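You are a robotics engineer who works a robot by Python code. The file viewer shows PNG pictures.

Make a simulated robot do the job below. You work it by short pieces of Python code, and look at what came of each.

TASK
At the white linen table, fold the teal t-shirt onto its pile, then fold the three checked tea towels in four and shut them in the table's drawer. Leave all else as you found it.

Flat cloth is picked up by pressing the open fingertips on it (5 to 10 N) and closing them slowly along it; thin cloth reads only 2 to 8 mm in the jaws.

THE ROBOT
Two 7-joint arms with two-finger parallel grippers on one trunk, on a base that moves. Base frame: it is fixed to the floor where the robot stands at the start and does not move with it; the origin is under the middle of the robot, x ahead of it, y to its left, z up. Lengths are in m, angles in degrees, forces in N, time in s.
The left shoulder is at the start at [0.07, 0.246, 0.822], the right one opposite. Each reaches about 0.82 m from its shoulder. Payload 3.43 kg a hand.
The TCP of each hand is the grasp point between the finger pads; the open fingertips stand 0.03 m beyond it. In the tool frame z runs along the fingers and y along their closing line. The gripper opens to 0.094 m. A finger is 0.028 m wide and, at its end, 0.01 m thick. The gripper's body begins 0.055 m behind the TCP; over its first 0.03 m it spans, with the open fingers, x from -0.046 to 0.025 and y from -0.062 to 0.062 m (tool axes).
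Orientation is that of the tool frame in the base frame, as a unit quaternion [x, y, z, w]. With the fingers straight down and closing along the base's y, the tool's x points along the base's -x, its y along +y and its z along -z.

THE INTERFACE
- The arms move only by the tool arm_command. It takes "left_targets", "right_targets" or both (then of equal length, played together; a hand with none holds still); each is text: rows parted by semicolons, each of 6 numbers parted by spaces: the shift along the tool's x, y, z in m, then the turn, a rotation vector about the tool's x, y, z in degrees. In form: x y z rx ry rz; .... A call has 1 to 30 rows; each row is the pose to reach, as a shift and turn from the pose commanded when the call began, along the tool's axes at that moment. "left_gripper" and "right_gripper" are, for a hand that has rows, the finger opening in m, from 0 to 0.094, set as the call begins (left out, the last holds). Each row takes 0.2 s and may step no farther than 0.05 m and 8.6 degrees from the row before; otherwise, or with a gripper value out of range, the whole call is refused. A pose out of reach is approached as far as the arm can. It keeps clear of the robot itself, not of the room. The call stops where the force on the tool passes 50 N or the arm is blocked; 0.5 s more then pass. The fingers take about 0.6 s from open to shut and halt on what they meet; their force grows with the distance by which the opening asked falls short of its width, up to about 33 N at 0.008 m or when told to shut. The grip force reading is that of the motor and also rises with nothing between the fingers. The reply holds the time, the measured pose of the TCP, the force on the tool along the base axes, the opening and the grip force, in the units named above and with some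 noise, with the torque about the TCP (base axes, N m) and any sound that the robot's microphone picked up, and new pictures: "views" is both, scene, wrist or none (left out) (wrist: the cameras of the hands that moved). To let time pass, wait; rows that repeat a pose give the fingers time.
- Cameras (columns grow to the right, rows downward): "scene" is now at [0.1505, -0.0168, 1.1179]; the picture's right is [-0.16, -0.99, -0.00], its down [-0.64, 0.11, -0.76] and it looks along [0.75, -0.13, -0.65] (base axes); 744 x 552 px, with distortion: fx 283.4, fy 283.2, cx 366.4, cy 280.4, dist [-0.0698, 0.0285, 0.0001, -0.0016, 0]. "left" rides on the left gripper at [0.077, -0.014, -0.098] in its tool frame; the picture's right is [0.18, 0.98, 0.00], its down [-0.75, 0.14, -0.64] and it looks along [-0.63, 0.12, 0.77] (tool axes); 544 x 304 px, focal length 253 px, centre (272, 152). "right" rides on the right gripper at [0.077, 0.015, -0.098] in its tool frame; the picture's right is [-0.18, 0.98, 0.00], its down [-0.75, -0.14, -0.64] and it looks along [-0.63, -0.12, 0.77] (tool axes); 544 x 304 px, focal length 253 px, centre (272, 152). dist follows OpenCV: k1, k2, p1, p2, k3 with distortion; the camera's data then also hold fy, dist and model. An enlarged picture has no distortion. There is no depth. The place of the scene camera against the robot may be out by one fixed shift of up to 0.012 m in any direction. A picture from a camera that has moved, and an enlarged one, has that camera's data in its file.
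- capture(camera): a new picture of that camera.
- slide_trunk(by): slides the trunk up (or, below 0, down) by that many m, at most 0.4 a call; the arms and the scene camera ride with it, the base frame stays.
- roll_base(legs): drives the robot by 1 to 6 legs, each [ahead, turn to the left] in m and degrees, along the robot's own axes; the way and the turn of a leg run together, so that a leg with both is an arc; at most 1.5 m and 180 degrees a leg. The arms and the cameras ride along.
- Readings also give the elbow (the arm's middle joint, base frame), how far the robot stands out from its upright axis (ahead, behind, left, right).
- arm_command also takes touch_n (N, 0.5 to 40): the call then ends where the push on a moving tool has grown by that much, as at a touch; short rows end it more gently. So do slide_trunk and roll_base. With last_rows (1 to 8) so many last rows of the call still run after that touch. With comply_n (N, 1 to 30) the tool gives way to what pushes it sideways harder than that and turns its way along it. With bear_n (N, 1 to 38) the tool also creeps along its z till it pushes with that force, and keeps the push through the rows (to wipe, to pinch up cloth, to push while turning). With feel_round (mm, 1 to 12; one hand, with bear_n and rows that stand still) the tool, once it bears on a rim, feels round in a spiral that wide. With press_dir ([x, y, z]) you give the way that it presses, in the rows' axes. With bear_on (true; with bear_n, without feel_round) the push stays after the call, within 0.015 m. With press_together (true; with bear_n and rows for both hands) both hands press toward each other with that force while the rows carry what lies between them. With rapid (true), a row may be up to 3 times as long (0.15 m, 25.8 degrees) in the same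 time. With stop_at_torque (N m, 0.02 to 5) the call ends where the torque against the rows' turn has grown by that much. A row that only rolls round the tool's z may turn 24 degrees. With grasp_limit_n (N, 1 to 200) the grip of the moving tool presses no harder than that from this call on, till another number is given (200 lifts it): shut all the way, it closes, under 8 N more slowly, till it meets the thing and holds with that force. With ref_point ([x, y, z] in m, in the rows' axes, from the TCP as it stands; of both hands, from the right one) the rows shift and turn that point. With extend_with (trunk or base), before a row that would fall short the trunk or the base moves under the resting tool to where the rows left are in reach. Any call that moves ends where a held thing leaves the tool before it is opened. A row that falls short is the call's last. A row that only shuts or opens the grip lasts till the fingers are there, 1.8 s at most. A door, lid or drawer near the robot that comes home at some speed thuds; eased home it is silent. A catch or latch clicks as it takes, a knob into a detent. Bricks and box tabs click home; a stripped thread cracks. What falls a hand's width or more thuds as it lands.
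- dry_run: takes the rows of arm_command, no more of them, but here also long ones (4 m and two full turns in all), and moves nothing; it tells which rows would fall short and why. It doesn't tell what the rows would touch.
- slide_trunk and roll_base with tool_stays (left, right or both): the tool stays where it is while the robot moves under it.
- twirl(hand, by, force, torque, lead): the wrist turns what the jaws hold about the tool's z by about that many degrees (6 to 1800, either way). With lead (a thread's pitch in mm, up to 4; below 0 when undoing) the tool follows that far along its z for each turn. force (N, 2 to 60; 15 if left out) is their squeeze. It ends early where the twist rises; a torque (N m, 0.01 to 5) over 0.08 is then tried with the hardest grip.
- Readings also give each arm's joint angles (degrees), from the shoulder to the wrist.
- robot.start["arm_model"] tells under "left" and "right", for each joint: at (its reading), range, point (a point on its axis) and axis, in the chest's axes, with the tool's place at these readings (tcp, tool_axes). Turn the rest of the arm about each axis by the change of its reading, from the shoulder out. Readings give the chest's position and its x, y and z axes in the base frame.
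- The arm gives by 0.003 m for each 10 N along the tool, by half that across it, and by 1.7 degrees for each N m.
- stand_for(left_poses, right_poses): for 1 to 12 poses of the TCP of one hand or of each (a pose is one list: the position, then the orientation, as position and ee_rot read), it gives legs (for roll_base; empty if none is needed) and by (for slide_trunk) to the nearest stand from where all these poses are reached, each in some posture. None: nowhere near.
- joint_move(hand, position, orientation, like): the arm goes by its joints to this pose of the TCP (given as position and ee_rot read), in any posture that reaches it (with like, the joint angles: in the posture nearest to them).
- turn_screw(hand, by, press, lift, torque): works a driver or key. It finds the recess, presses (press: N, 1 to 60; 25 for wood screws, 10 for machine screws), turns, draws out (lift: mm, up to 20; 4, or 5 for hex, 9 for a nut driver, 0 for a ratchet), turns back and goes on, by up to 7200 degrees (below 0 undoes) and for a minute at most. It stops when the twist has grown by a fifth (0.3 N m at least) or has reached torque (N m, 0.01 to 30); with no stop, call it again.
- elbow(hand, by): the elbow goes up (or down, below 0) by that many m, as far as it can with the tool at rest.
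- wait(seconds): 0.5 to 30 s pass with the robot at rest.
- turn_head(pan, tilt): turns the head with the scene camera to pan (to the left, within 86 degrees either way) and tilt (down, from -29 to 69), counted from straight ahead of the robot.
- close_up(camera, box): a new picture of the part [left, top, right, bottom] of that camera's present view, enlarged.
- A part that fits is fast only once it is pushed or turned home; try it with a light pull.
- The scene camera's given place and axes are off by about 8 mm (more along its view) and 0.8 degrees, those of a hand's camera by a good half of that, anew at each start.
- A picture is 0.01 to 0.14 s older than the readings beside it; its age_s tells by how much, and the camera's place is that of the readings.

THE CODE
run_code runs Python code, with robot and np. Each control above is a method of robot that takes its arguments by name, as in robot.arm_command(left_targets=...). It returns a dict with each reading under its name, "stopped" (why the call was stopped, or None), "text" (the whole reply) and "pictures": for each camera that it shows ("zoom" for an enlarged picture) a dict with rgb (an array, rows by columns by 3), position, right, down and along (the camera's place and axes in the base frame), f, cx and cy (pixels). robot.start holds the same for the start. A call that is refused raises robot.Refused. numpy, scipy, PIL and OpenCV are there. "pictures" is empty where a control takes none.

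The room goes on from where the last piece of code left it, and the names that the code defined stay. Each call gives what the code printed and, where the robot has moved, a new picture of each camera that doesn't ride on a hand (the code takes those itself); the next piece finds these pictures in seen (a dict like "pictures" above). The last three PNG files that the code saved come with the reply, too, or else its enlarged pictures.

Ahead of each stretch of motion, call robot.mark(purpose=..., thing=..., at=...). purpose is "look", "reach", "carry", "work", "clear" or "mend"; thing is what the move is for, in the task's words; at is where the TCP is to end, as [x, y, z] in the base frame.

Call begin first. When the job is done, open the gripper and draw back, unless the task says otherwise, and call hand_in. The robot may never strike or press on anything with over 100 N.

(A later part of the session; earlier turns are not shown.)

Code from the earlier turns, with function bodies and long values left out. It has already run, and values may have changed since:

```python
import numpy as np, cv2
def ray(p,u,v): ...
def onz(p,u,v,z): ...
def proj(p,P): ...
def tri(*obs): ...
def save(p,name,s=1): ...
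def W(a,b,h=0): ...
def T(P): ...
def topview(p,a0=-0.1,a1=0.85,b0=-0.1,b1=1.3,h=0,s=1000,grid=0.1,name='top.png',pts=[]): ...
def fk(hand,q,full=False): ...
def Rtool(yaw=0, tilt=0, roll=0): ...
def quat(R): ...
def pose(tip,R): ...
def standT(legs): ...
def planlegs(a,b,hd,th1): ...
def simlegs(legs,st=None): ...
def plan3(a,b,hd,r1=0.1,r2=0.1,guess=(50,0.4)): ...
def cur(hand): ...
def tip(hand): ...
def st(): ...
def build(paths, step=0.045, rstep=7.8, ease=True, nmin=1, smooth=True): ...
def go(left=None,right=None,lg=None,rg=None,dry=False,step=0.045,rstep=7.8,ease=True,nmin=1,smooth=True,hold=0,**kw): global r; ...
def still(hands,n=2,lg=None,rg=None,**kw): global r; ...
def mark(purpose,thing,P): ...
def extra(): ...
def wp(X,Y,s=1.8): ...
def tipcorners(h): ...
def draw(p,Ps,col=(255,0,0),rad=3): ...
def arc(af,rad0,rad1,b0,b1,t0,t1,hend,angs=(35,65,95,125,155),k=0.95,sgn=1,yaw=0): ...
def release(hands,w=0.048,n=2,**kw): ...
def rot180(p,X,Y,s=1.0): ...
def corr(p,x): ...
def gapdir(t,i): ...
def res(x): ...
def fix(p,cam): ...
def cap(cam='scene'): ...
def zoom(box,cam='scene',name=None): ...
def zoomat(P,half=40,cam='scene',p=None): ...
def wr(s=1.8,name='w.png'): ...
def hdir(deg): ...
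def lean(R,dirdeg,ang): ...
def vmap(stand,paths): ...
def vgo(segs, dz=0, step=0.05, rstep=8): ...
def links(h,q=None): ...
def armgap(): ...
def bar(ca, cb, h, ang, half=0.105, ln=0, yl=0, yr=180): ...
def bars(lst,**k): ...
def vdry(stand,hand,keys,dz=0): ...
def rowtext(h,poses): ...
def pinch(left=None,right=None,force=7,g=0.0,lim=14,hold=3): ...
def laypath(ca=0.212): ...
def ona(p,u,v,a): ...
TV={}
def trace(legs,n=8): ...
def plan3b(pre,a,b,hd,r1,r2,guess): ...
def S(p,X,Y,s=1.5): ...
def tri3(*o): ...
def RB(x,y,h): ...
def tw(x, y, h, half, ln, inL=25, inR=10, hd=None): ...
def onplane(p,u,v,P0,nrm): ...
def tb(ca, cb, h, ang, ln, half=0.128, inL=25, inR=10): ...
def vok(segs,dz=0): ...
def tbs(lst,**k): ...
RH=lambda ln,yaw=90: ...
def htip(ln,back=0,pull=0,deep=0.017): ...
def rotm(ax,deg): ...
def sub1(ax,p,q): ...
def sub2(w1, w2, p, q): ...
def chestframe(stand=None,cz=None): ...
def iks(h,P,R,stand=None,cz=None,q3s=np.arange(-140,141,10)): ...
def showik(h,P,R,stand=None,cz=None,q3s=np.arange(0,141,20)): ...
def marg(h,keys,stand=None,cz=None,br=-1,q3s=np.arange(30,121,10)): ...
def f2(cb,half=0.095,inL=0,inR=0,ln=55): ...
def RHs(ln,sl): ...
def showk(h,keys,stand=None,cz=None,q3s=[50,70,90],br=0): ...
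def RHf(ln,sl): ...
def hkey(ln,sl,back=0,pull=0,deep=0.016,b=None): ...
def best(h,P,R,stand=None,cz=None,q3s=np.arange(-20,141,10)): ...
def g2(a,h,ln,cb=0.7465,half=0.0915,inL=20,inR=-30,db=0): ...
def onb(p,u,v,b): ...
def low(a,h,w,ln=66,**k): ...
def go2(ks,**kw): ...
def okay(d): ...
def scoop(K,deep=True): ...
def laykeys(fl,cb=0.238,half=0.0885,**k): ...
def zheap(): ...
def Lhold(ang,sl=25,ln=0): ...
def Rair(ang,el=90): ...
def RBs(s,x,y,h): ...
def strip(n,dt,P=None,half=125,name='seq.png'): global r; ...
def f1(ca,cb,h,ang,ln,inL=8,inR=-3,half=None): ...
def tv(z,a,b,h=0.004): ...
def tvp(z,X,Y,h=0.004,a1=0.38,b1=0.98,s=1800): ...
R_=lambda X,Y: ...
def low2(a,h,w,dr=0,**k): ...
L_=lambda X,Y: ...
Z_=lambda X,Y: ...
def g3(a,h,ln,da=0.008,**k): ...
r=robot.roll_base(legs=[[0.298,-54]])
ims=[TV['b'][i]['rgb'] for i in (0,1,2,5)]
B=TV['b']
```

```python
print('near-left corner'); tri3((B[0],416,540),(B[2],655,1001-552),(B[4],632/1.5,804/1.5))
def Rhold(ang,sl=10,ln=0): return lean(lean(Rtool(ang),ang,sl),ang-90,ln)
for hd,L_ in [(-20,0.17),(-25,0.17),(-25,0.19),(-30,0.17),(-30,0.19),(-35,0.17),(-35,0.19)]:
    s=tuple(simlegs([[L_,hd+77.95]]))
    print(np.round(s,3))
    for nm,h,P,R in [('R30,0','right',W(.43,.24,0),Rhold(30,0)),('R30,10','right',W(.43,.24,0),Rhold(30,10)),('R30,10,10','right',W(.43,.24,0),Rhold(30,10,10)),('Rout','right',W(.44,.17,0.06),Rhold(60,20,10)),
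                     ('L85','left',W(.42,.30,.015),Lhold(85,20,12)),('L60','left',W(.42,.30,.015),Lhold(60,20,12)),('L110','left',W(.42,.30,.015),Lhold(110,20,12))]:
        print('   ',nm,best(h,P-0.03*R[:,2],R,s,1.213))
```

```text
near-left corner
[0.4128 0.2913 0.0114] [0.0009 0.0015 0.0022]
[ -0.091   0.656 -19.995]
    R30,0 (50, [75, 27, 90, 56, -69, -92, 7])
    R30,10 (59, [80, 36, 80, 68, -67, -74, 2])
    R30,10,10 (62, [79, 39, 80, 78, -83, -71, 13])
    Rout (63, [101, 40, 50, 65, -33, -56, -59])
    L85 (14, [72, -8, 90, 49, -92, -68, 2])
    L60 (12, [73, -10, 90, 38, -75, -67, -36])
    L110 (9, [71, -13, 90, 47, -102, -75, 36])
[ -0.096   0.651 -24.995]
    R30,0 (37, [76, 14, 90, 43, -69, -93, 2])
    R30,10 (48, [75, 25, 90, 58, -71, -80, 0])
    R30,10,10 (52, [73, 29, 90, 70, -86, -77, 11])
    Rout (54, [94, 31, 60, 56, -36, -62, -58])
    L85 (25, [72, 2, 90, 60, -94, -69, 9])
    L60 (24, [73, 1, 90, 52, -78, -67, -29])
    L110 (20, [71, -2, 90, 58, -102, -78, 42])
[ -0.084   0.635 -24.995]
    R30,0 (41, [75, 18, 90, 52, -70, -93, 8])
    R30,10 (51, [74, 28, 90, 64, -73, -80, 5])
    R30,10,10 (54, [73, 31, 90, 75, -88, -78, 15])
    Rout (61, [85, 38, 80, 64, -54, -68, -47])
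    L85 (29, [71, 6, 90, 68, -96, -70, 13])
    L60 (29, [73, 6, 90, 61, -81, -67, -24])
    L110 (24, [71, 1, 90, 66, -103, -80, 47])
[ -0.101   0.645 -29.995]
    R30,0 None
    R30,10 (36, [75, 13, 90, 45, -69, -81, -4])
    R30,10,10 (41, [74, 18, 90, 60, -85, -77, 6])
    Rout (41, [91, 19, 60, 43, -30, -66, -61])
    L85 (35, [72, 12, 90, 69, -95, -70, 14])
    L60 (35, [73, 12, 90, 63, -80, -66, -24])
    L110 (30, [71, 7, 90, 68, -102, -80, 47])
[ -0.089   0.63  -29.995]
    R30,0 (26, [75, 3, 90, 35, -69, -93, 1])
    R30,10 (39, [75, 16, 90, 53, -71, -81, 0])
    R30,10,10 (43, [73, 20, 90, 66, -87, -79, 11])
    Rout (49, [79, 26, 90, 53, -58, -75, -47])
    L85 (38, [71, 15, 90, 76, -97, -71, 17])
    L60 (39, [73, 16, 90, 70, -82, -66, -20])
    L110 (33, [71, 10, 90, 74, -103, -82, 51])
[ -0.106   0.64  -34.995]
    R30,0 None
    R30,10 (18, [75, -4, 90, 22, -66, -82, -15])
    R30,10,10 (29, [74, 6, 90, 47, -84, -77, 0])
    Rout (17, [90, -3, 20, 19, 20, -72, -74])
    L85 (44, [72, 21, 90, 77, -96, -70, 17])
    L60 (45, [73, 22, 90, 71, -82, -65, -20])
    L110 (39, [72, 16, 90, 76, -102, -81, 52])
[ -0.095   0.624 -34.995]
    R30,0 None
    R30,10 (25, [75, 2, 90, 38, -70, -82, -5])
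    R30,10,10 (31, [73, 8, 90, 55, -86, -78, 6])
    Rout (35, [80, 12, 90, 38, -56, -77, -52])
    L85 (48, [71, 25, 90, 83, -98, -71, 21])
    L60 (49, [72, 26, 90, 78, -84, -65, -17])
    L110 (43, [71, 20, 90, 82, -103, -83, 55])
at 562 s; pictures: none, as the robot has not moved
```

```python
SB=tuple(simlegs([[0.19,51]])); print(SB)
Lp=(W(0.41,0.41,0.17),Lhold(85,20,10)); Rp=(W(0.40,0.215,0.16),Rhold(32,10,5))
Lm=vmap(SB,[Lp]); Rm=vmap(SB,[Rp])
print(T(Lm[0][0]),T(Rm[0][0]))
d=go(left=Lm,right=Rm,dry=True)
showik('left',Lp[0]-0.03*Lp[1][:,2],Lp[1],SB,1.213,q3s=[50,70,90])
showik('right',Rp[0]-0.03*Rp[1][:,2],Rp[1],SB,1.213,q3s=[50,70,90])
```

```text
(np.float64(-0.08574849114658714), np.float64(0.6331524568834205), np.float64(-26.945392509498895))
[-0.0592  0.2532  0.17  ] [-0.217   0.1382  0.16  ]
15 rows: every row is in reach
[126.  23.  50. 104. -57. -49.  10.] 40 [0.34 0.8  0.54]
[126.  23.  50. 104.  97.  49. 164.] 8 [0.34 0.8  0.54]
[109.  32.  70. 104. -69. -67.  20.] 40 [0.37 0.83 0.47]
[109.  32.  70. 104.  75.  67. 163.] 9 [0.37 0.83 0.47]
[ 91.  35.  90. 104. -75. -84.  25.] 40 [0.38 0.83 0.4 ]
[ 91.  35.  90. 104.  57.  84. 156.] 16 [0.38 0.83 0.4 ]
[118.  29.  50.  81. -42. -70.  -0.] 52 [0.03 0.17 0.5 ]
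[118.  29.  50.  81.  99.  70. 141.] 31 [0.03 0.17 0.5 ]
[105.  35.  70.  81. -54. -83.   8.] 58 [0.03 0.14 0.45]
[105.  35.  70.  81.  78.  83. 141.] 31 [0.03 0.14 0.45]
[ 91.  37.  90.  81. -62. -96.  14.] 57 [0.02 0.14 0.4 ]
[ 91.  37.  90.  81.  60.  96. 136.] 36 [0.02 0.14 0.4 ]
at 562 s; pictures: scene
```

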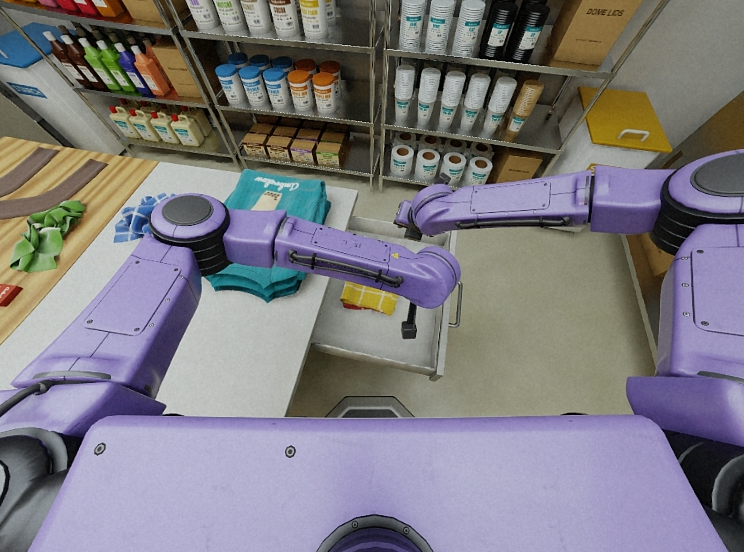

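```python
mark('reach','blue tea towel',W(0.40,0.215,0.19))
go(left=Lm,right=Rm,lg=0.04,rg=0.038); st(); print('gap',armgap())
if not r['stopped'] and T(tip('left'))[2]>0.15 and T(tip('right'))[2]>0.14:
    r=robot.roll_base(legs=[[0.19,51]]); st()
    p=cap('scene')
    z=zoomat(W(0.47,0.27,0.01),50,'scene'); B.append(z); save(z,'z.png',1.5)
    wr()
```

```text
left tip [-0.0584  0.2533  0.1702] zdir [-0.19 -0.33 -0.93] w 0.0399 gf 0.0 F [1.3, -0.1, -0.1] q [80.7, 32.5, 97.5, 101.1, -81.3, -87.7, 24.9] elb [0.24 0.54 0.36]
right tip [-0.2168  0.1382  0.1602] zdir [ 0.14 -0.14 -0.98] w 0.0382 gf 0.1 F [-0.7, 0.1, -0.2] q [106.7, 31.9, 62.4, 79.7, -53.3, -75.1, 4.7] elb [-0.5   0.38  0.45]
t 565.7 stopped None base [ -0.1978   0.7789 -77.9454] chest z 1.2129
gap 0.10673230303490885
left tip [0.4129 0.4122 0.1701] zdir [ 0.14 -0.36 -0.92] w 0.0399 gf 0.1 F [0.9, 0.9, -0.4] q [80.0, 32.5, 98.2, 101.3, -81.6, -88.3, 25.1] elb [0.38 0.82 0.35]
right tip [0.4041 0.2165 0.1602] zdir [ 0.19  0.02 -0.98] w 0.0382 gf 0.2 F [-0.3, -0.4, 0.0] q [106.7, 31.7, 62.2, 79.5, -53.0, -75.3, 4.6] elb [0.04 0.15 0.45]
t 568.6 stopped None base [ -0.0827   0.6341 -26.3454] chest z 1.2131
at 569 s; pictures: scene, z.png, w.png
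```

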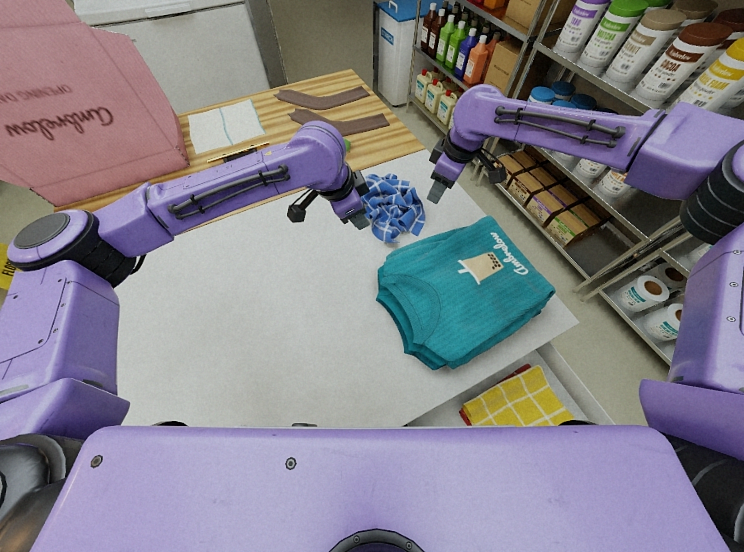

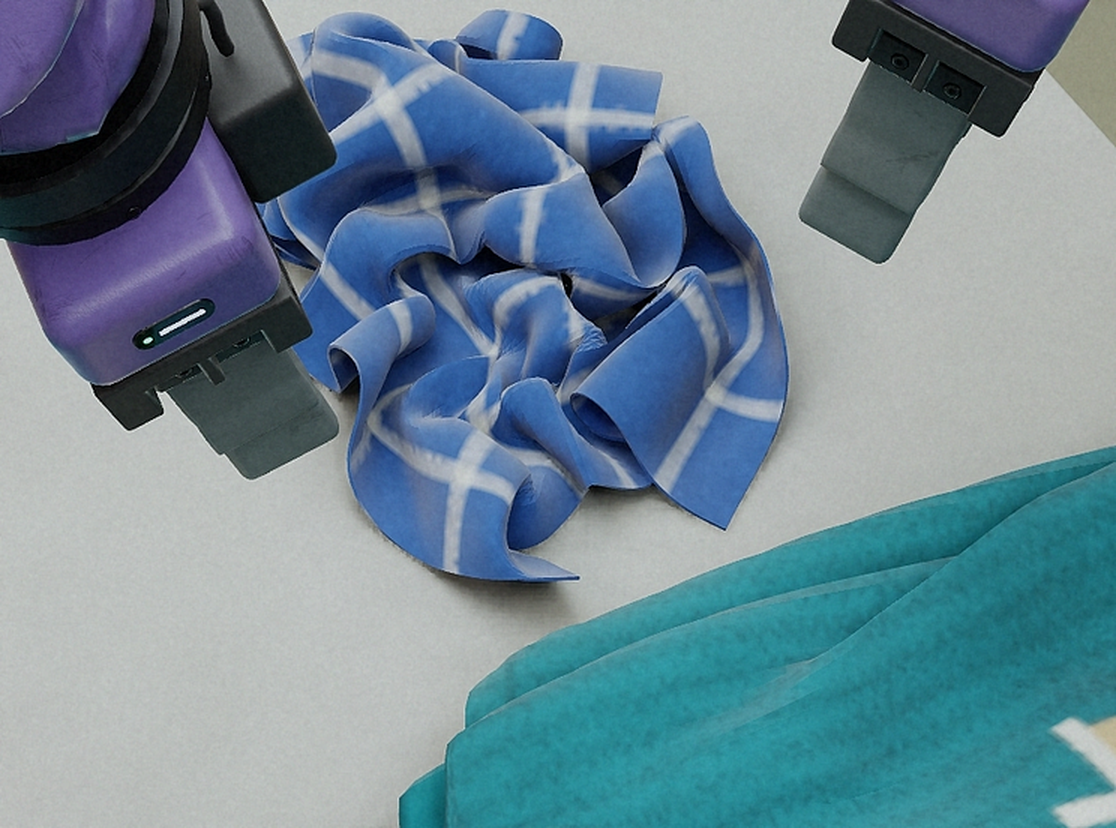

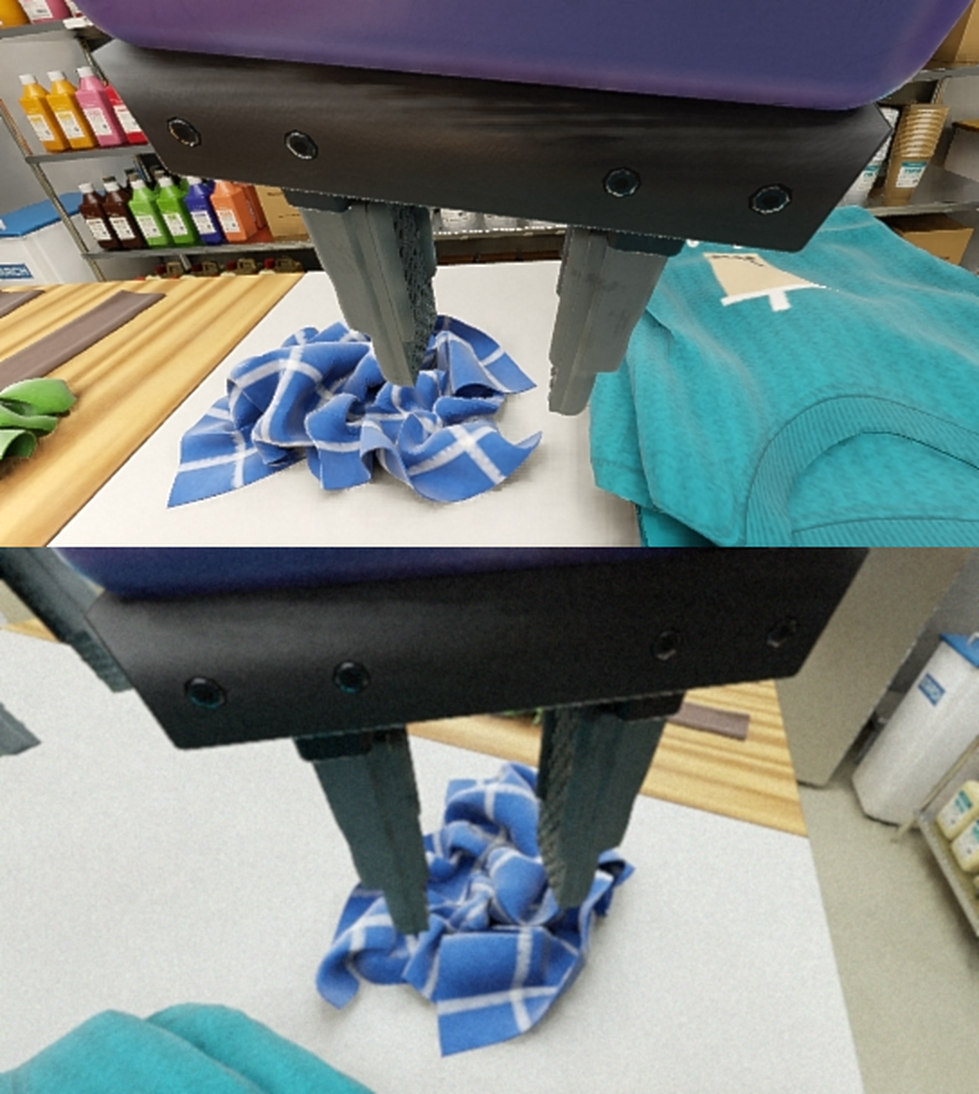

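```python
zs=B[-1]
zl=zoomat(W(0.435,0.275,0.01),42,'left'); zr=zoomat(W(0.435,0.255,0.01),45,'right')
save(zl['rgb'][::-1,::-1],'zl.png',2); save(zr['rgb'][::-1,::-1],'zr.png',2)
```

```text
at 569 s; pictures: zl.png, zr.png
```

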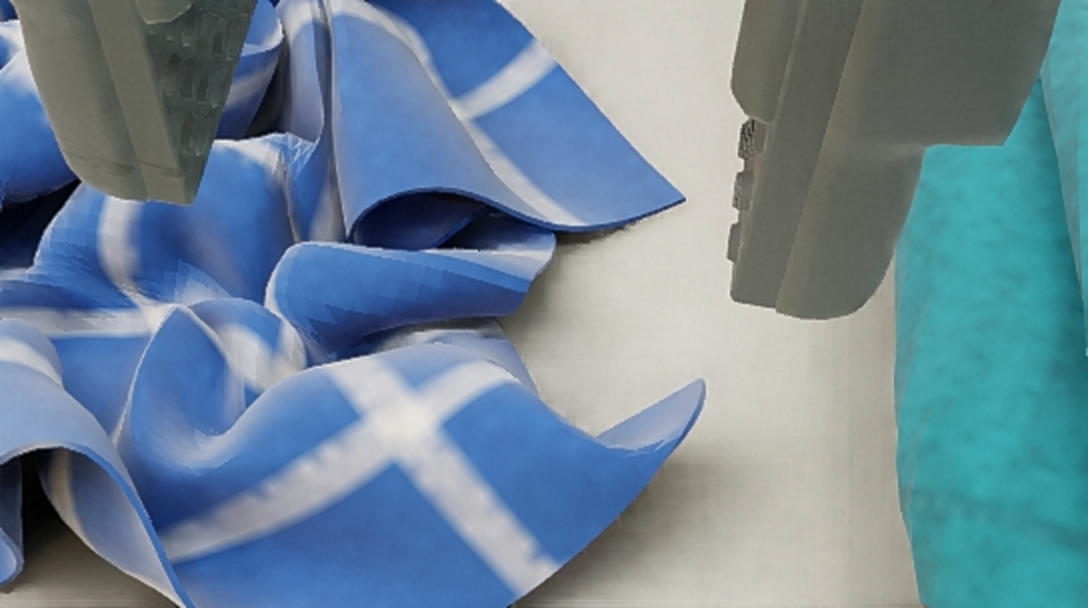

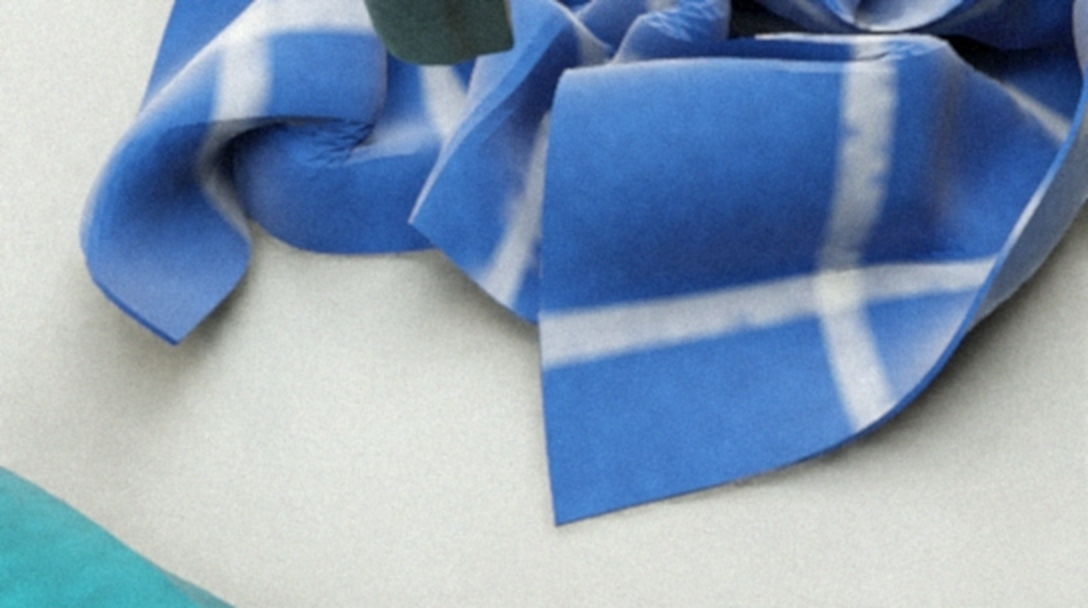

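```python
def t3(nm,l=None,r_=None,s=None):
    o=[]
    if l: o.append(rot180(zl,*l,2))
    if r_: o.append(rot180(zr,*r_,2))
    if s: o.append(S(zs,*s))
    print(nm,end=' '); return tri3(*o)
t3('NR corner LR',(685,200),(557,525)); t3('NR corner all',(685,200),(557,525),(724,529))
t3('NR short stripe',(570,228),(541,340)); t3('NR long stripe',(547,52),(875,418)); t3('NR cross',(458,108),(838,292))
t3('NR roll top',(360,215),(563,72))
t3('NL corner LR',(703,380),(177,345)); t3('NL corner all',(703,380),(177,345),(579,577))
t3('NL cross',(402,422),(243,25),(465,478))
t3('NL long stripe',(535,585),None,(452,572))
t3('NL short stripe',(505,372),None,(515,492))
t3('mid fold',(553,240),(535,322),(652,487)); t3('mid fold2',(520,310),(412,222),(588,490))
print(T(onz(*rot180(zr,557,525,2),0.822)),T(onz(*rot180(zl,685,200,2),0.822)))
# pile edge
for X,Y in [(190,1003),(110,1010),(260,1035),(360,1090)]:
    print(T(onz(*wp(X,Y),0.82+0.055)))
```

```text
NR corner LR [ 0.4084  0.2386 -0.0003] [0.0003 0.0003]
NR corner all [0.4087 0.2383 0.0009] [0.001  0.0009 0.0016]
NR short stripe [0.4309 0.2527 0.0058] [0.0001 0.0001]
NR long stripe [0.4394 0.1987 0.0075] [0.0001 0.0001]
NR cross [0.4592 0.2116 0.003 ] [0.0004 0.0004]
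NR roll top [0.4684 0.267  0.0229] [0.0005 0.0005]
NL corner LR [0.4036 0.3007 0.0159] [0.0006 0.0006]
NL corner all [0.4039 0.3003 0.017 ] [0.0009 0.0012 0.0016]
NL cross [0.4516 0.3193 0.0278] [0.001  0.001  0.0012]
NL long stripe [0.4322 0.3326 0.0061] [0.0009 0.0009]
NL short stripe [0.4378 0.307  0.0271] [0.0018 0.0018]
mid fold [0.4338 0.2543 0.0057] [0.0012 0.0009 0.0017]
mid fold2 [0.4377 0.2789 0.0128] [0.0017 0.001  0.0023]
[0.4073 0.2382 0.002 ] [0.4085 0.241  0.002 ]
[0.3623 0.3503 0.055 ]
[0.345 0.381 0.055]
[0.3633 0.3087 0.055 ]
[0.3616 0.2533 0.055 ]
at 569 s; pictures: none, as the robot has not moved
```

```python
t3('NL short bend',None,(245,265),(515,550)); t3('NL long mid',(640,490),(88,262))
es=hdir(33); el=hdir(-57)
PR=W(0.4084,0.2386,0)+0.011*es+0.015*el; RR=Rhold(33,2,2)
ks=[(PR+[0,0,0.06]-0.004*es,Rhold(33,4,2)),(PR+[0,0,0.009],RR)]
d=go(right=ks,dry=True)
if okay(d):
    mark('reach','blue tea towel',PR+[0,0,0.03])
    go(right=ks,step=0.04); st(); print(armgap()); wr()
```

```text
NL short bend [0.4289 0.3067 0.0025] [0.0043 0.0043]
NL long mid [0.4122 0.3227 0.0141] [0.0024 0.0024]
5 rows: every row is in reach
left tip [0.4134 0.4123 0.1699] zdir [ 0.14 -0.36 -0.92] w 0.0399 gf 0.0 F [0.6, 0.8, 0.1] q [79.9, 32.5, 98.2, 101.3, -81.7, -88.2, 25.0] elb [0.38 0.82 0.35]
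right tip [0.4262 0.2321 0.0084] zdir [ 0.05 -0.01 -1.  ] w 0.0382 gf 0.1 F [0.0, -0.3, -0.1] q [87.7, 13.4, 58.8, 52.4, -52.4, -72.0, -3.5] elb [0.11 0.21 0.37]
t 570.2 stopped None base [ -0.0828   0.6341 -26.3454] chest z 1.2139
0.10264939821781323
at 570 s; pictures: scene, w.png
```

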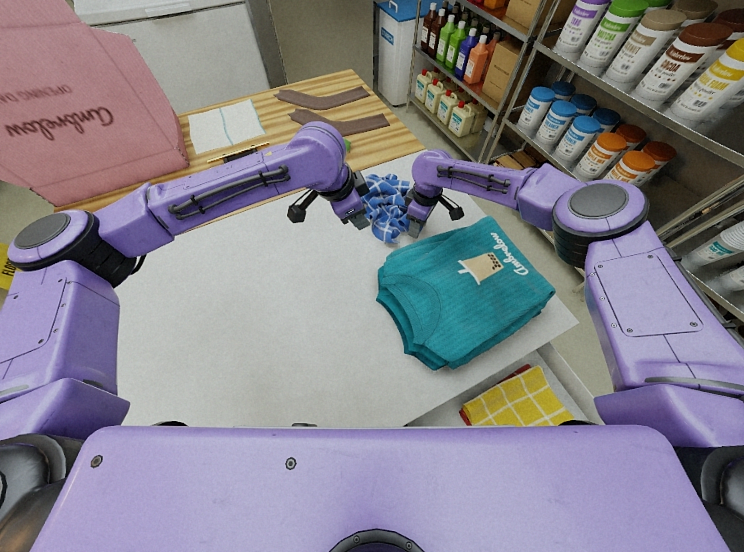

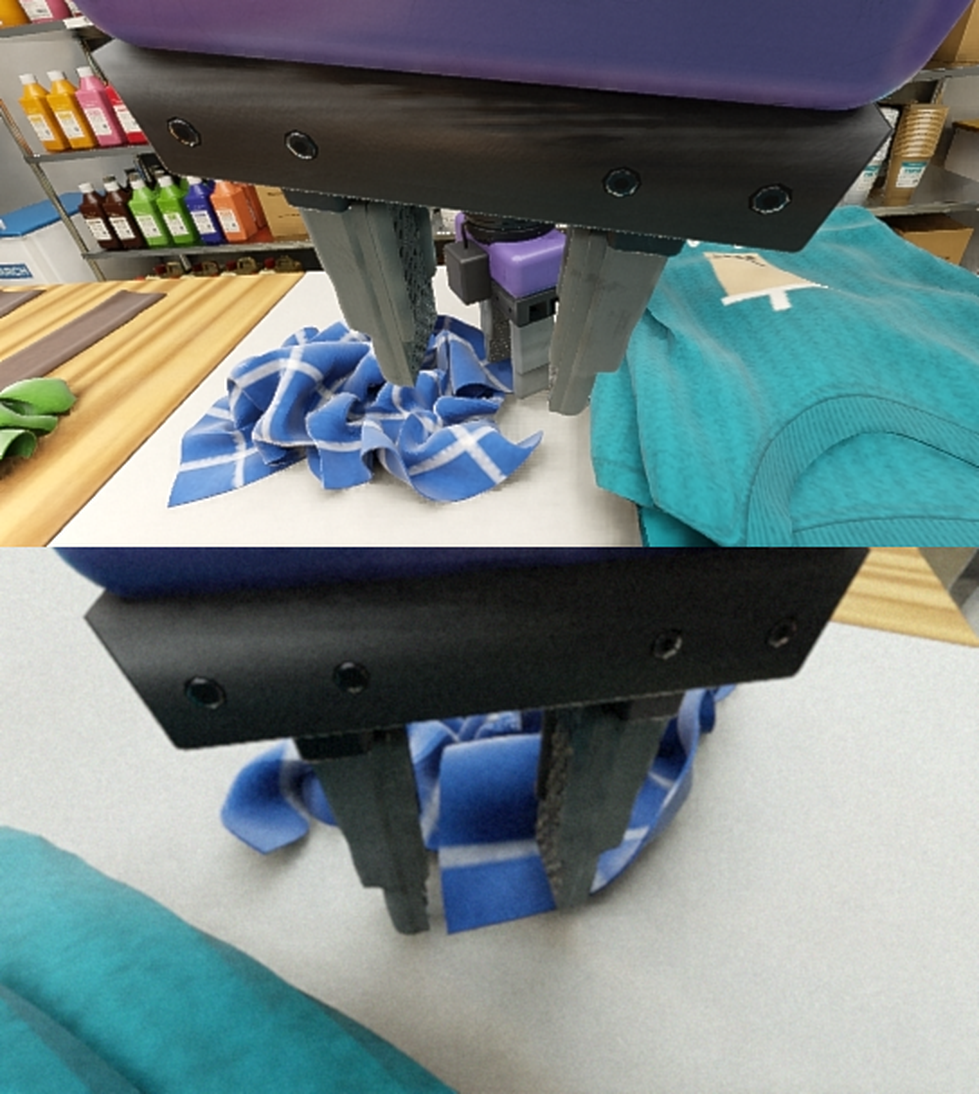

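```python
mark('reach','blue tea towel',PR+[0,0,0.03])
pinch(right=(PR+[0,0,0.002],RR),force=6,lim=16); st(); wr()
z=zoomat(tip('right')+[0,0,0.01],50,'right'); save(z['rgb'][::-1,::-1],'zr.png',2)
z=zoomat(W(0.435,0.275,0.01),42,'left'); save(z['rgb'][::-1,::-1],'zl.png',2)
```

```text
pressed [('right', array([0.4267, 0.2318, 0.0001]), [0.9, -1.1, 8.3])]
left tip [0.4129 0.413  0.1703] zdir [ 0.14 -0.36 -0.92] w 0.0399 gf 0.0 F [1.0, 0.6, -0.3] q [79.9, 32.5, 98.2, 101.3, -81.7, -88.2, 25.0] elb [0.38 0.82 0.35]
right tip [0.4268 0.2313 0.0002] zdir [ 0.05 -0.02 -1.  ] w 0.0021 gf 16.9 F [0.5, -0.6, 7.8] q [86.6, 12.5, 58.3, 50.6, -52.4, -71.3, -4.7] elb [0.11 0.22 0.36]
t 573.9 stopped None base [ -0.0828   0.6341 -26.3454] chest z 1.2139
at 574 s; pictures: scene, w.png, zr.png, zl.png
```

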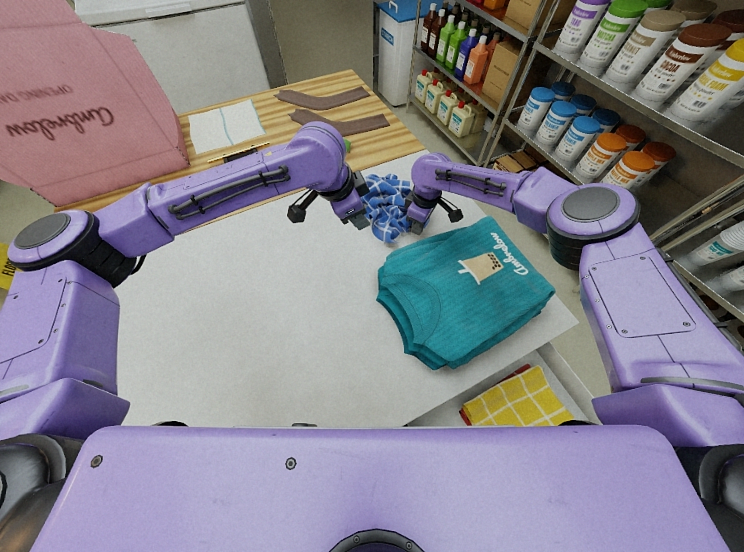

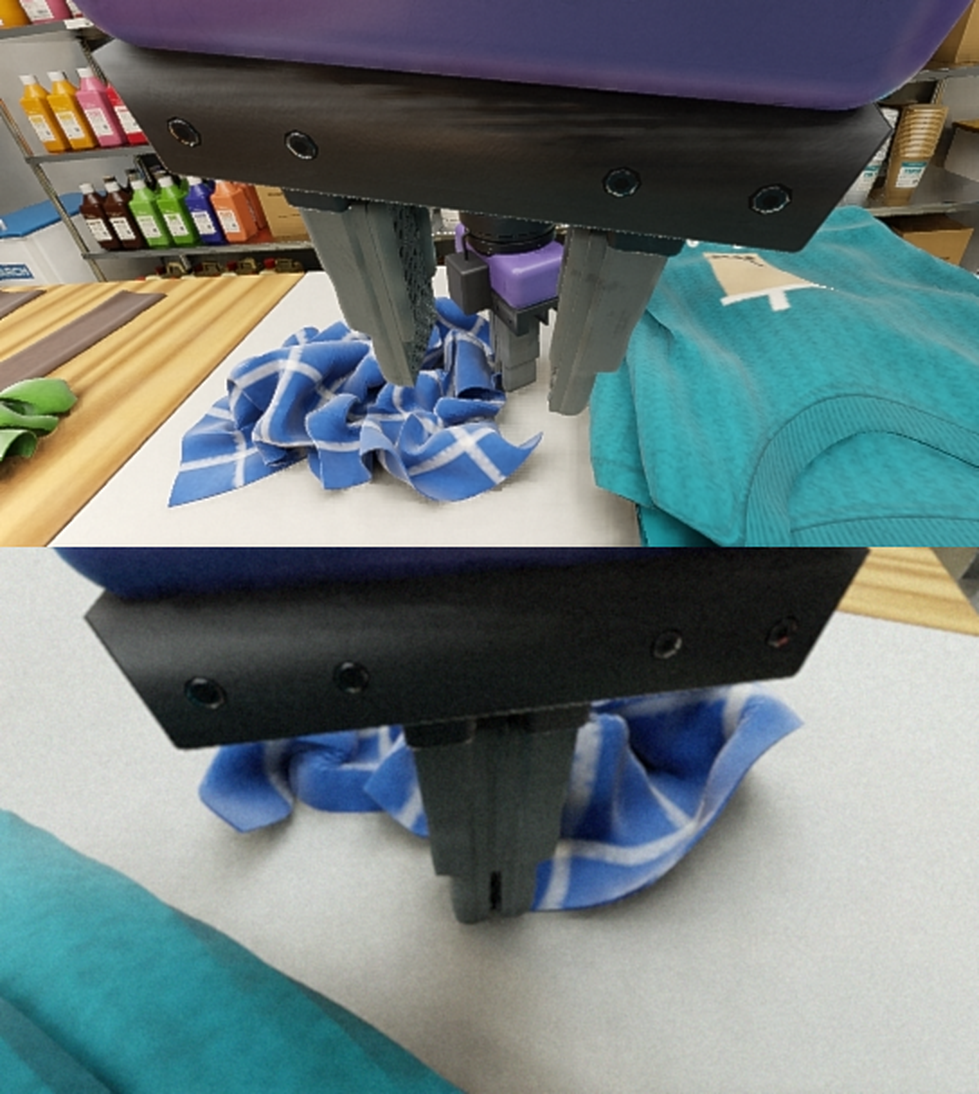

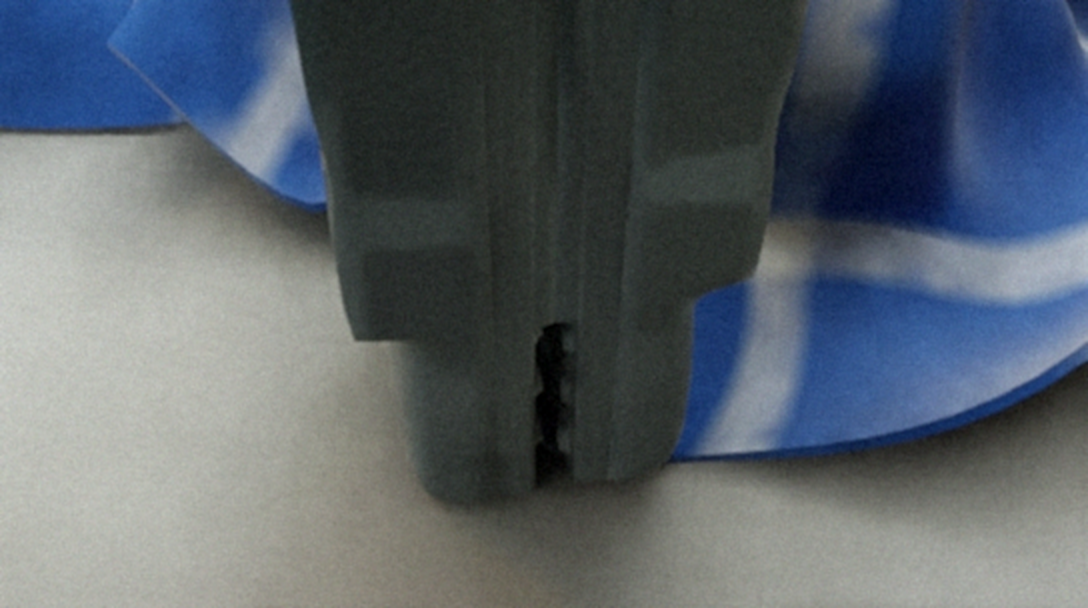

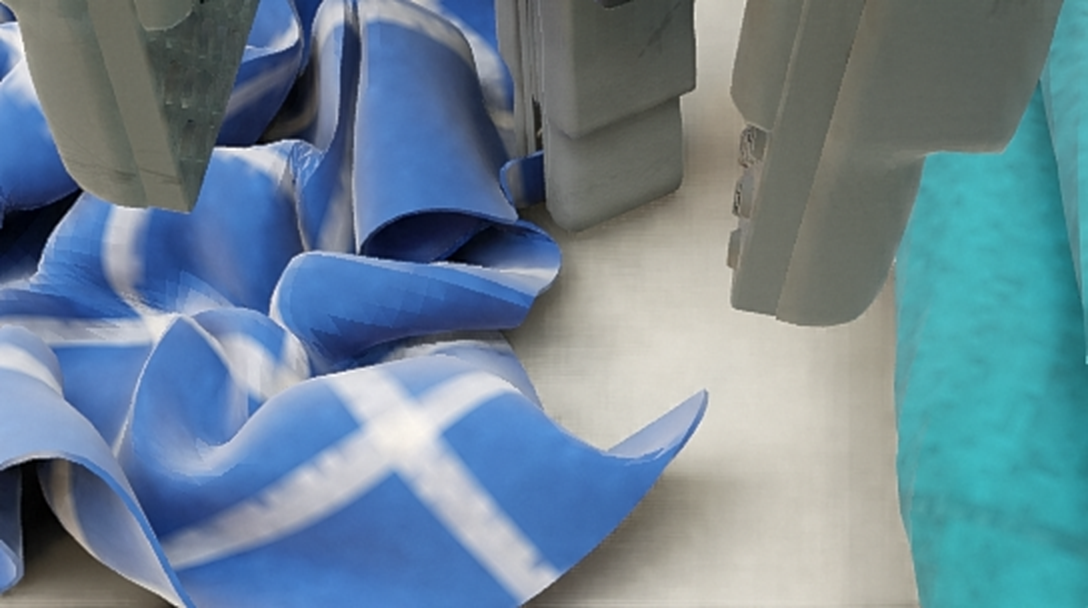

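```python
def curve3(A,Bp,n=60):
    Bs=[]
    for i in range(len(Bp)-1):
        for u in np.linspace(0,1,n): Bs.append((Bp[i][0],Bp[i][1]*(1-u)+Bp[i+1][1]*u,Bp[i][2]*(1-u)+Bp[i+1][2]*u))
    out=[]
    for a in A:
        res=[tri(a,b) for b in Bs]; j=int(np.argmin([np.sum(e) for X,e in res])); out.append(T(res[j][0])); print(np.round(out[-1],4),np.round(np.sum(res[j][1]),4),j/n)
    return np.array(out)
z2=zoomat(W(0.415,0.30,0.012),35,'right'); save(z2['rgb'][::-1,::-1],'zr2.png',2)
print('short'); se=curve3([rot180(zr,*v,2) for v in [(177,345),(210,310),(243,275),(250,245),(235,210),(212,180),(212,150),(235,125),(290,118)]],[S(zs,*v) for v in [(579,577),(545,560),(515,550),(507,540),(510,510),(528,475)]])
print('long'); le=curve3([rot180(zl,*v,2) for v in [(703,380),(700,410),(665,460),(620,512),(560,565),(515,603)]],[S(zs,*v) for v in [(579,579),(520,583),(480,579),(450,571),(410,553),(375,520)]])
SB=tuple(simlegs([]))
for ang in (110,125,140):
    for sl,ln in ((8,0),(10,5),(15,0),(15,8)):
        R=Lhold(ang,sl,ln); print(ang,sl,ln,best('left',W(0.412,0.305,0.003)-0.03*R[:,2],R,SB,1.214))
```

```text
short
[0.403  0.2998 0.0189] 0.0022 0.0
[0.4104 0.3002 0.0147] 0.0001 0.31666666666666665
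[0.4197 0.3013 0.0092] 0.0001 0.8333333333333334
[0.4256 0.3042 0.0073] 0.0 1.3666666666666667
[0.429  0.3092 0.0095] 0.0 1.9333333333333333
[0.429  0.3127 0.0161] 0.0 2.75
[0.4305 0.3127 0.0227] 0.0001 3.4166666666666665
[0.4342 0.3102 0.0262] 0.0 3.9833333333333334
[0.4401 0.3038 0.0242] 0.0 4.433333333333334
long
[0.4039 0.3052 0.0211] 0.0 0.21666666666666667
[0.4004 0.376  0.0942] 0.0 4.683333333333334
[0.4058 0.3677 0.076 ] 0.0 4.266666666666667
[0.4157 0.3402 0.0319] 0.0 2.7333333333333334
[0.4269 0.3366 0.0161] 0.0015 2.9833333333333334
[ 0.4364  0.331  -0.0001] 0.0027 2.9833333333333334
110 8 0 (19, [73, -3, 90, 48, -79, -85, 35])
110 10 5 (20, [72, -2, 90, 54, -87, -86, 41])
110 15 0 (26, [72, 3, 90, 61, -87, -78, 38])
110 15 8 (25, [71, 2, 90, 64, -95, -83, 45])
125 8 0 (18, [73, -4, 90, 48, -81, -87, 52])
125 10 5 (18, [72, -4, 90, 52, -88, -88, 57])
125 15 0 (25, [71, 2, 90, 62, -90, -81, 57])
125 15 8 (21, [71, -1, 90, 60, -96, -87, 62])
140 8 0 (16, [73, -6, 90, 48, -82, -88, 68])
140 10 5 (14, [72, -8, 90, 48, -87, -91, 72])
140 15 0 (23, [71, 0, 90, 60, -93, -84, 75])
140 15 8 (16, [71, -6, 90, 54, -95, -92, 78])
at 574 s; pictures: zr2.png
```

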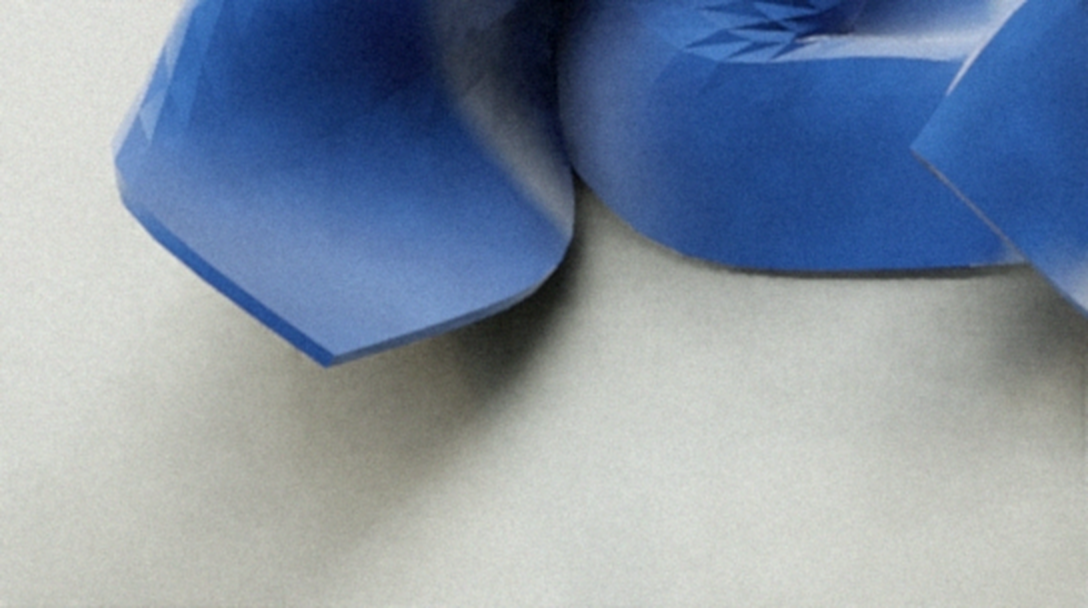

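```python
print('short'); se=curve3([rot180(z2,*v,2) for v in [(328,365),(430,335),(520,295),(572,240)]],[rot180(zr,*v,2) for v in [(177,345),(210,310),(243,275),(250,245),(235,210),(212,180)]])
print('long'); le=curve3([rot180(z2,*v,2) for v in [(240,300),(160,243),(122,195)]],[rot180(zl,*v,2) for v in [(703,380),(703,405),(665,460),(620,512),(560,565),(515,603)]])
print('pleat'); curve3([rot180(z2,*v,2) for v in [(590,190),(660,245),(730,268),(850,270)]],[rot180(zr,*v,2) for v in [(235,205),(270,235),(310,252),(360,255),(430,248)]])
C=W(0.4037,0.3005,0)
for ang in (150,160):
  for sl,ln in ((5,0),(8,0),(10,0),(8,-3)):
    R=Lhold(ang,sl,ln); P=C+0.007*hdir(ang-180)+0.010*hdir(ang-90); print(ang,sl,ln,best('left',P-0.03*R[:,2],R,SB,1.214))
for P,R in [(W(0.425,0.175,0.07),Rhold(60,30,5)),(W(0.43,0.18,0.07),Rhold(70,30,10)),(W(0.43,0.18,0.07),Rhold(50,35,0))]:
    print(best('right',P-0.03*R[:,2],R,SB,1.214))
```

```text
short
[0.3992 0.2974 0.0237] 0.0017 0.0
[0.4064 0.2996 0.017 ] 0.0 0.55
[0.4141 0.3005 0.0126] 0.0 1.4166666666666667
[0.4192 0.3    0.0134] 0.0 2.2666666666666666
long
[0.4032 0.3098 0.0199] 0.0017 0.9833333333333333
[0.4028 0.3135 0.024 ] 0.002 0.9833333333333333
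[0.4031 0.3157 0.0267] 0.0012 0.9833333333333333
pleat
[ 0.4347  0.3154 -0.0018] 0.0009 0.0
[ 0.4393  0.3162 -0.0133] 0.0 0.48333333333333334
[ 0.4348  0.3038 -0.0063] 0.0 1.55
[ 0.4348  0.2913 -0.001 ] 0.0 2.816666666666667
150 5 0 (12, [73, -10, 90, 38, -79, -90, 74])
150 8 0 (15, [73, -7, 90, 45, -83, -89, 78])
150 10 0 (17, [72, -5, 90, 49, -86, -88, 80])
150 8 -3 (18, [73, -4, 90, 49, -82, -86, 77])
160 5 0 (11, [73, -11, 90, 38, -79, -91, 85])
160 8 0 (14, [73, -8, 90, 44, -83, -90, 89])
160 10 0 (16, [72, -6, 90, 48, -86, -90, 91])
160 8 -3 (18, [73, -4, 90, 49, -84, -87, 89])
(56, [94, 34, 60, 58, -22, -65, -65])
(53, [93, 32, 60, 55, -19, -66, -77])
(56, [93, 35, 60, 58, -18, -62, -59])
at 574 s; pictures: none, as the robot has not moved
```

```python
angL=158; RL=Lhold(angL,9,0); PL=C+0.007*hdir(angL-180)+0.010*hdir(angL-90)
Rk=[(W(0.429,0.222,0.028),Rhold(40,12,3)),(W(0.431,0.195,0.055),Rhold(52,25,5)),(W(0.432,0.180,0.066),Rhold(58,31,5))]
Lk=[(W(0.412,0.385,0.14),Lhold(110,17,6)),(W(0.410,0.34,0.095),Lhold(140,12,2)),(PL+[0,0,0.042],RL)]
d=go(left=Lk,right=Rk,dry=True)
d2=go(left=Lk+[(PL,RL)],right=Rk+[Rk[-1]],dry=True)
if okay(d) and okay(d2):
    mark('reach','blue tea towel',PL+[0,0,0.03])
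    go(left=Lk,right=Rk,lg=0.034); st(); print(armgap()); wr()
    zs=zoomat(W(0.44,0.27,0.02),40,'scene'); save(zs,'z.png',1.5)
```

```text
11 rows: every row is in reach
12 rows: every row is in reach
left tip [0.4146 0.3067 0.0413] zdir [ 0.14 -0.05 -0.99] w 0.0338 gf 0.1 F [0.2, 0.7, -0.2] q [76.3, -7.8, 86.5, 46.2, -80.2, -89.9, 87.7] elb [0.31 0.64 0.32]
right tip [0.4318 0.1807 0.0621] zdir [ 0.34  0.4  -0.85] w 0.0019 gf 17.1 F [-0.1, -0.7, -0.2] q [80.9, 33.2, 79.4, 54.7, -38.5, -67.2, -58.6] elb [0.04 0.15 0.35]
t 576.7 stopped None base [ -0.0828   0.6341 -26.3454] chest z 1.2129
0.04361256033314287
at 577 s; pictures: scene, w.png, z.png
```

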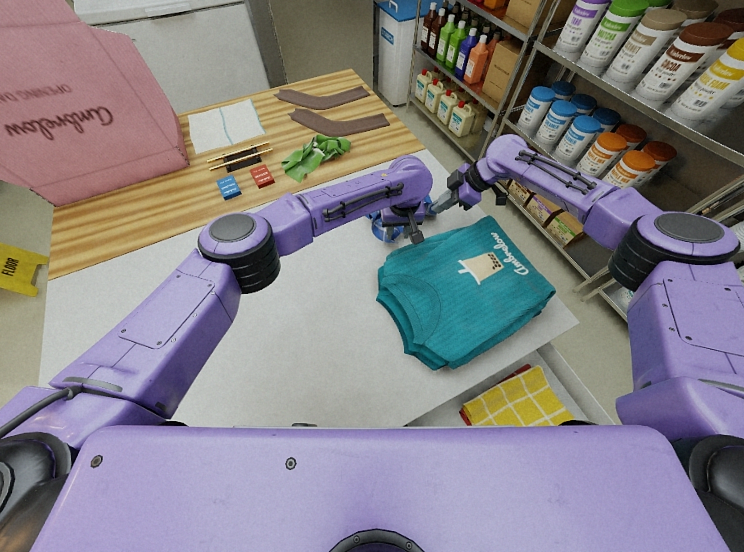

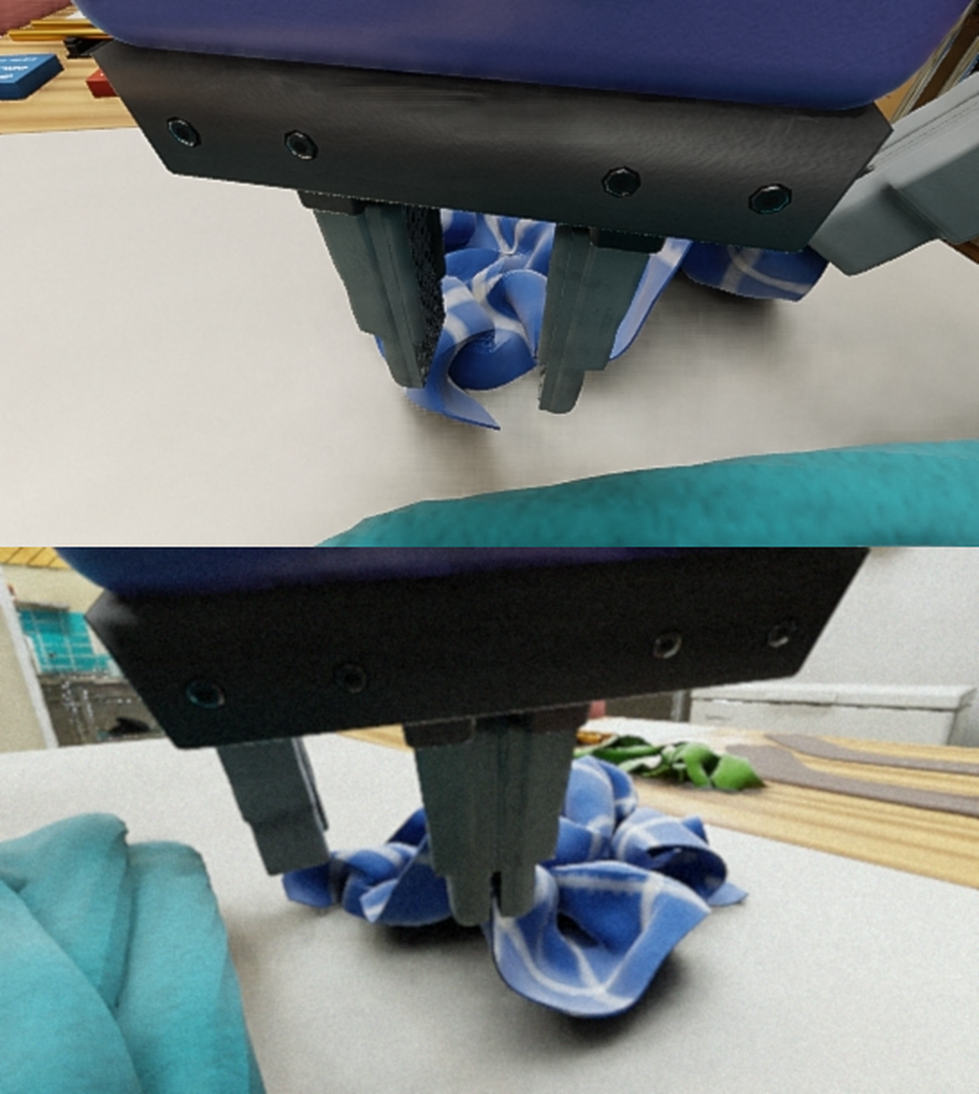

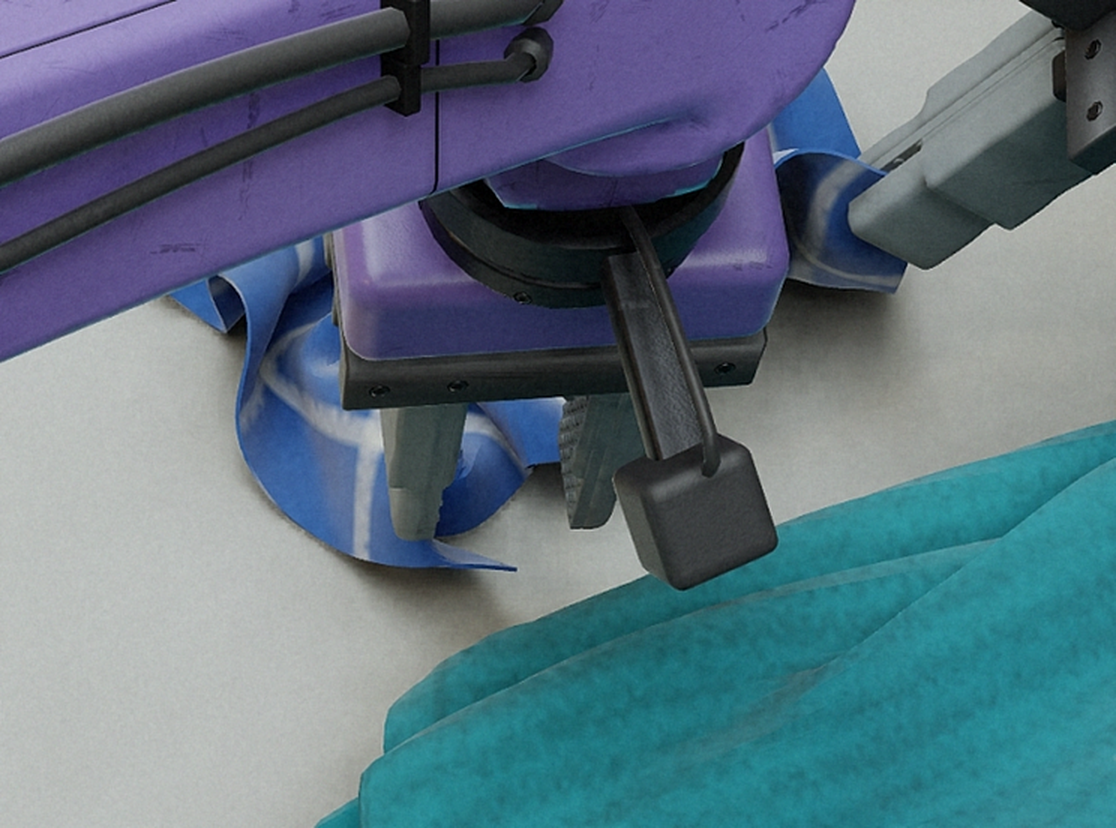

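```python
zl=zoomat(W(0.42,0.31,0.012),55,'left'); zr=zoomat(W(0.42,0.305,0.015),35,'right')
def mk(z,pts,name):
    im=z['rgb'].copy()
    for P in pts:
        u,v=proj(z,P)[0]; cv2.circle(im,(int(round(u)),int(round(v))),2,(255,0,0),-1)
    save(im[::-1,::-1],name,2)
def fingerpts(P,R,w,dz=0):
    return [P+sx*0.014*R[:,0]+sy*(w/2+t)*R[:,1]+[0,0,dz] for sx in (-1,1) for sy in (-1,1) for t in (0,0.01)]
mk(zl,fingerpts(PL,RL,0.034,0.01),'zl.png'); mk(zr,fingerpts(PL,RL,0.034,0.01),'zr.png')
```

```text
at 577 s; pictures: zl.png, zr.png
```

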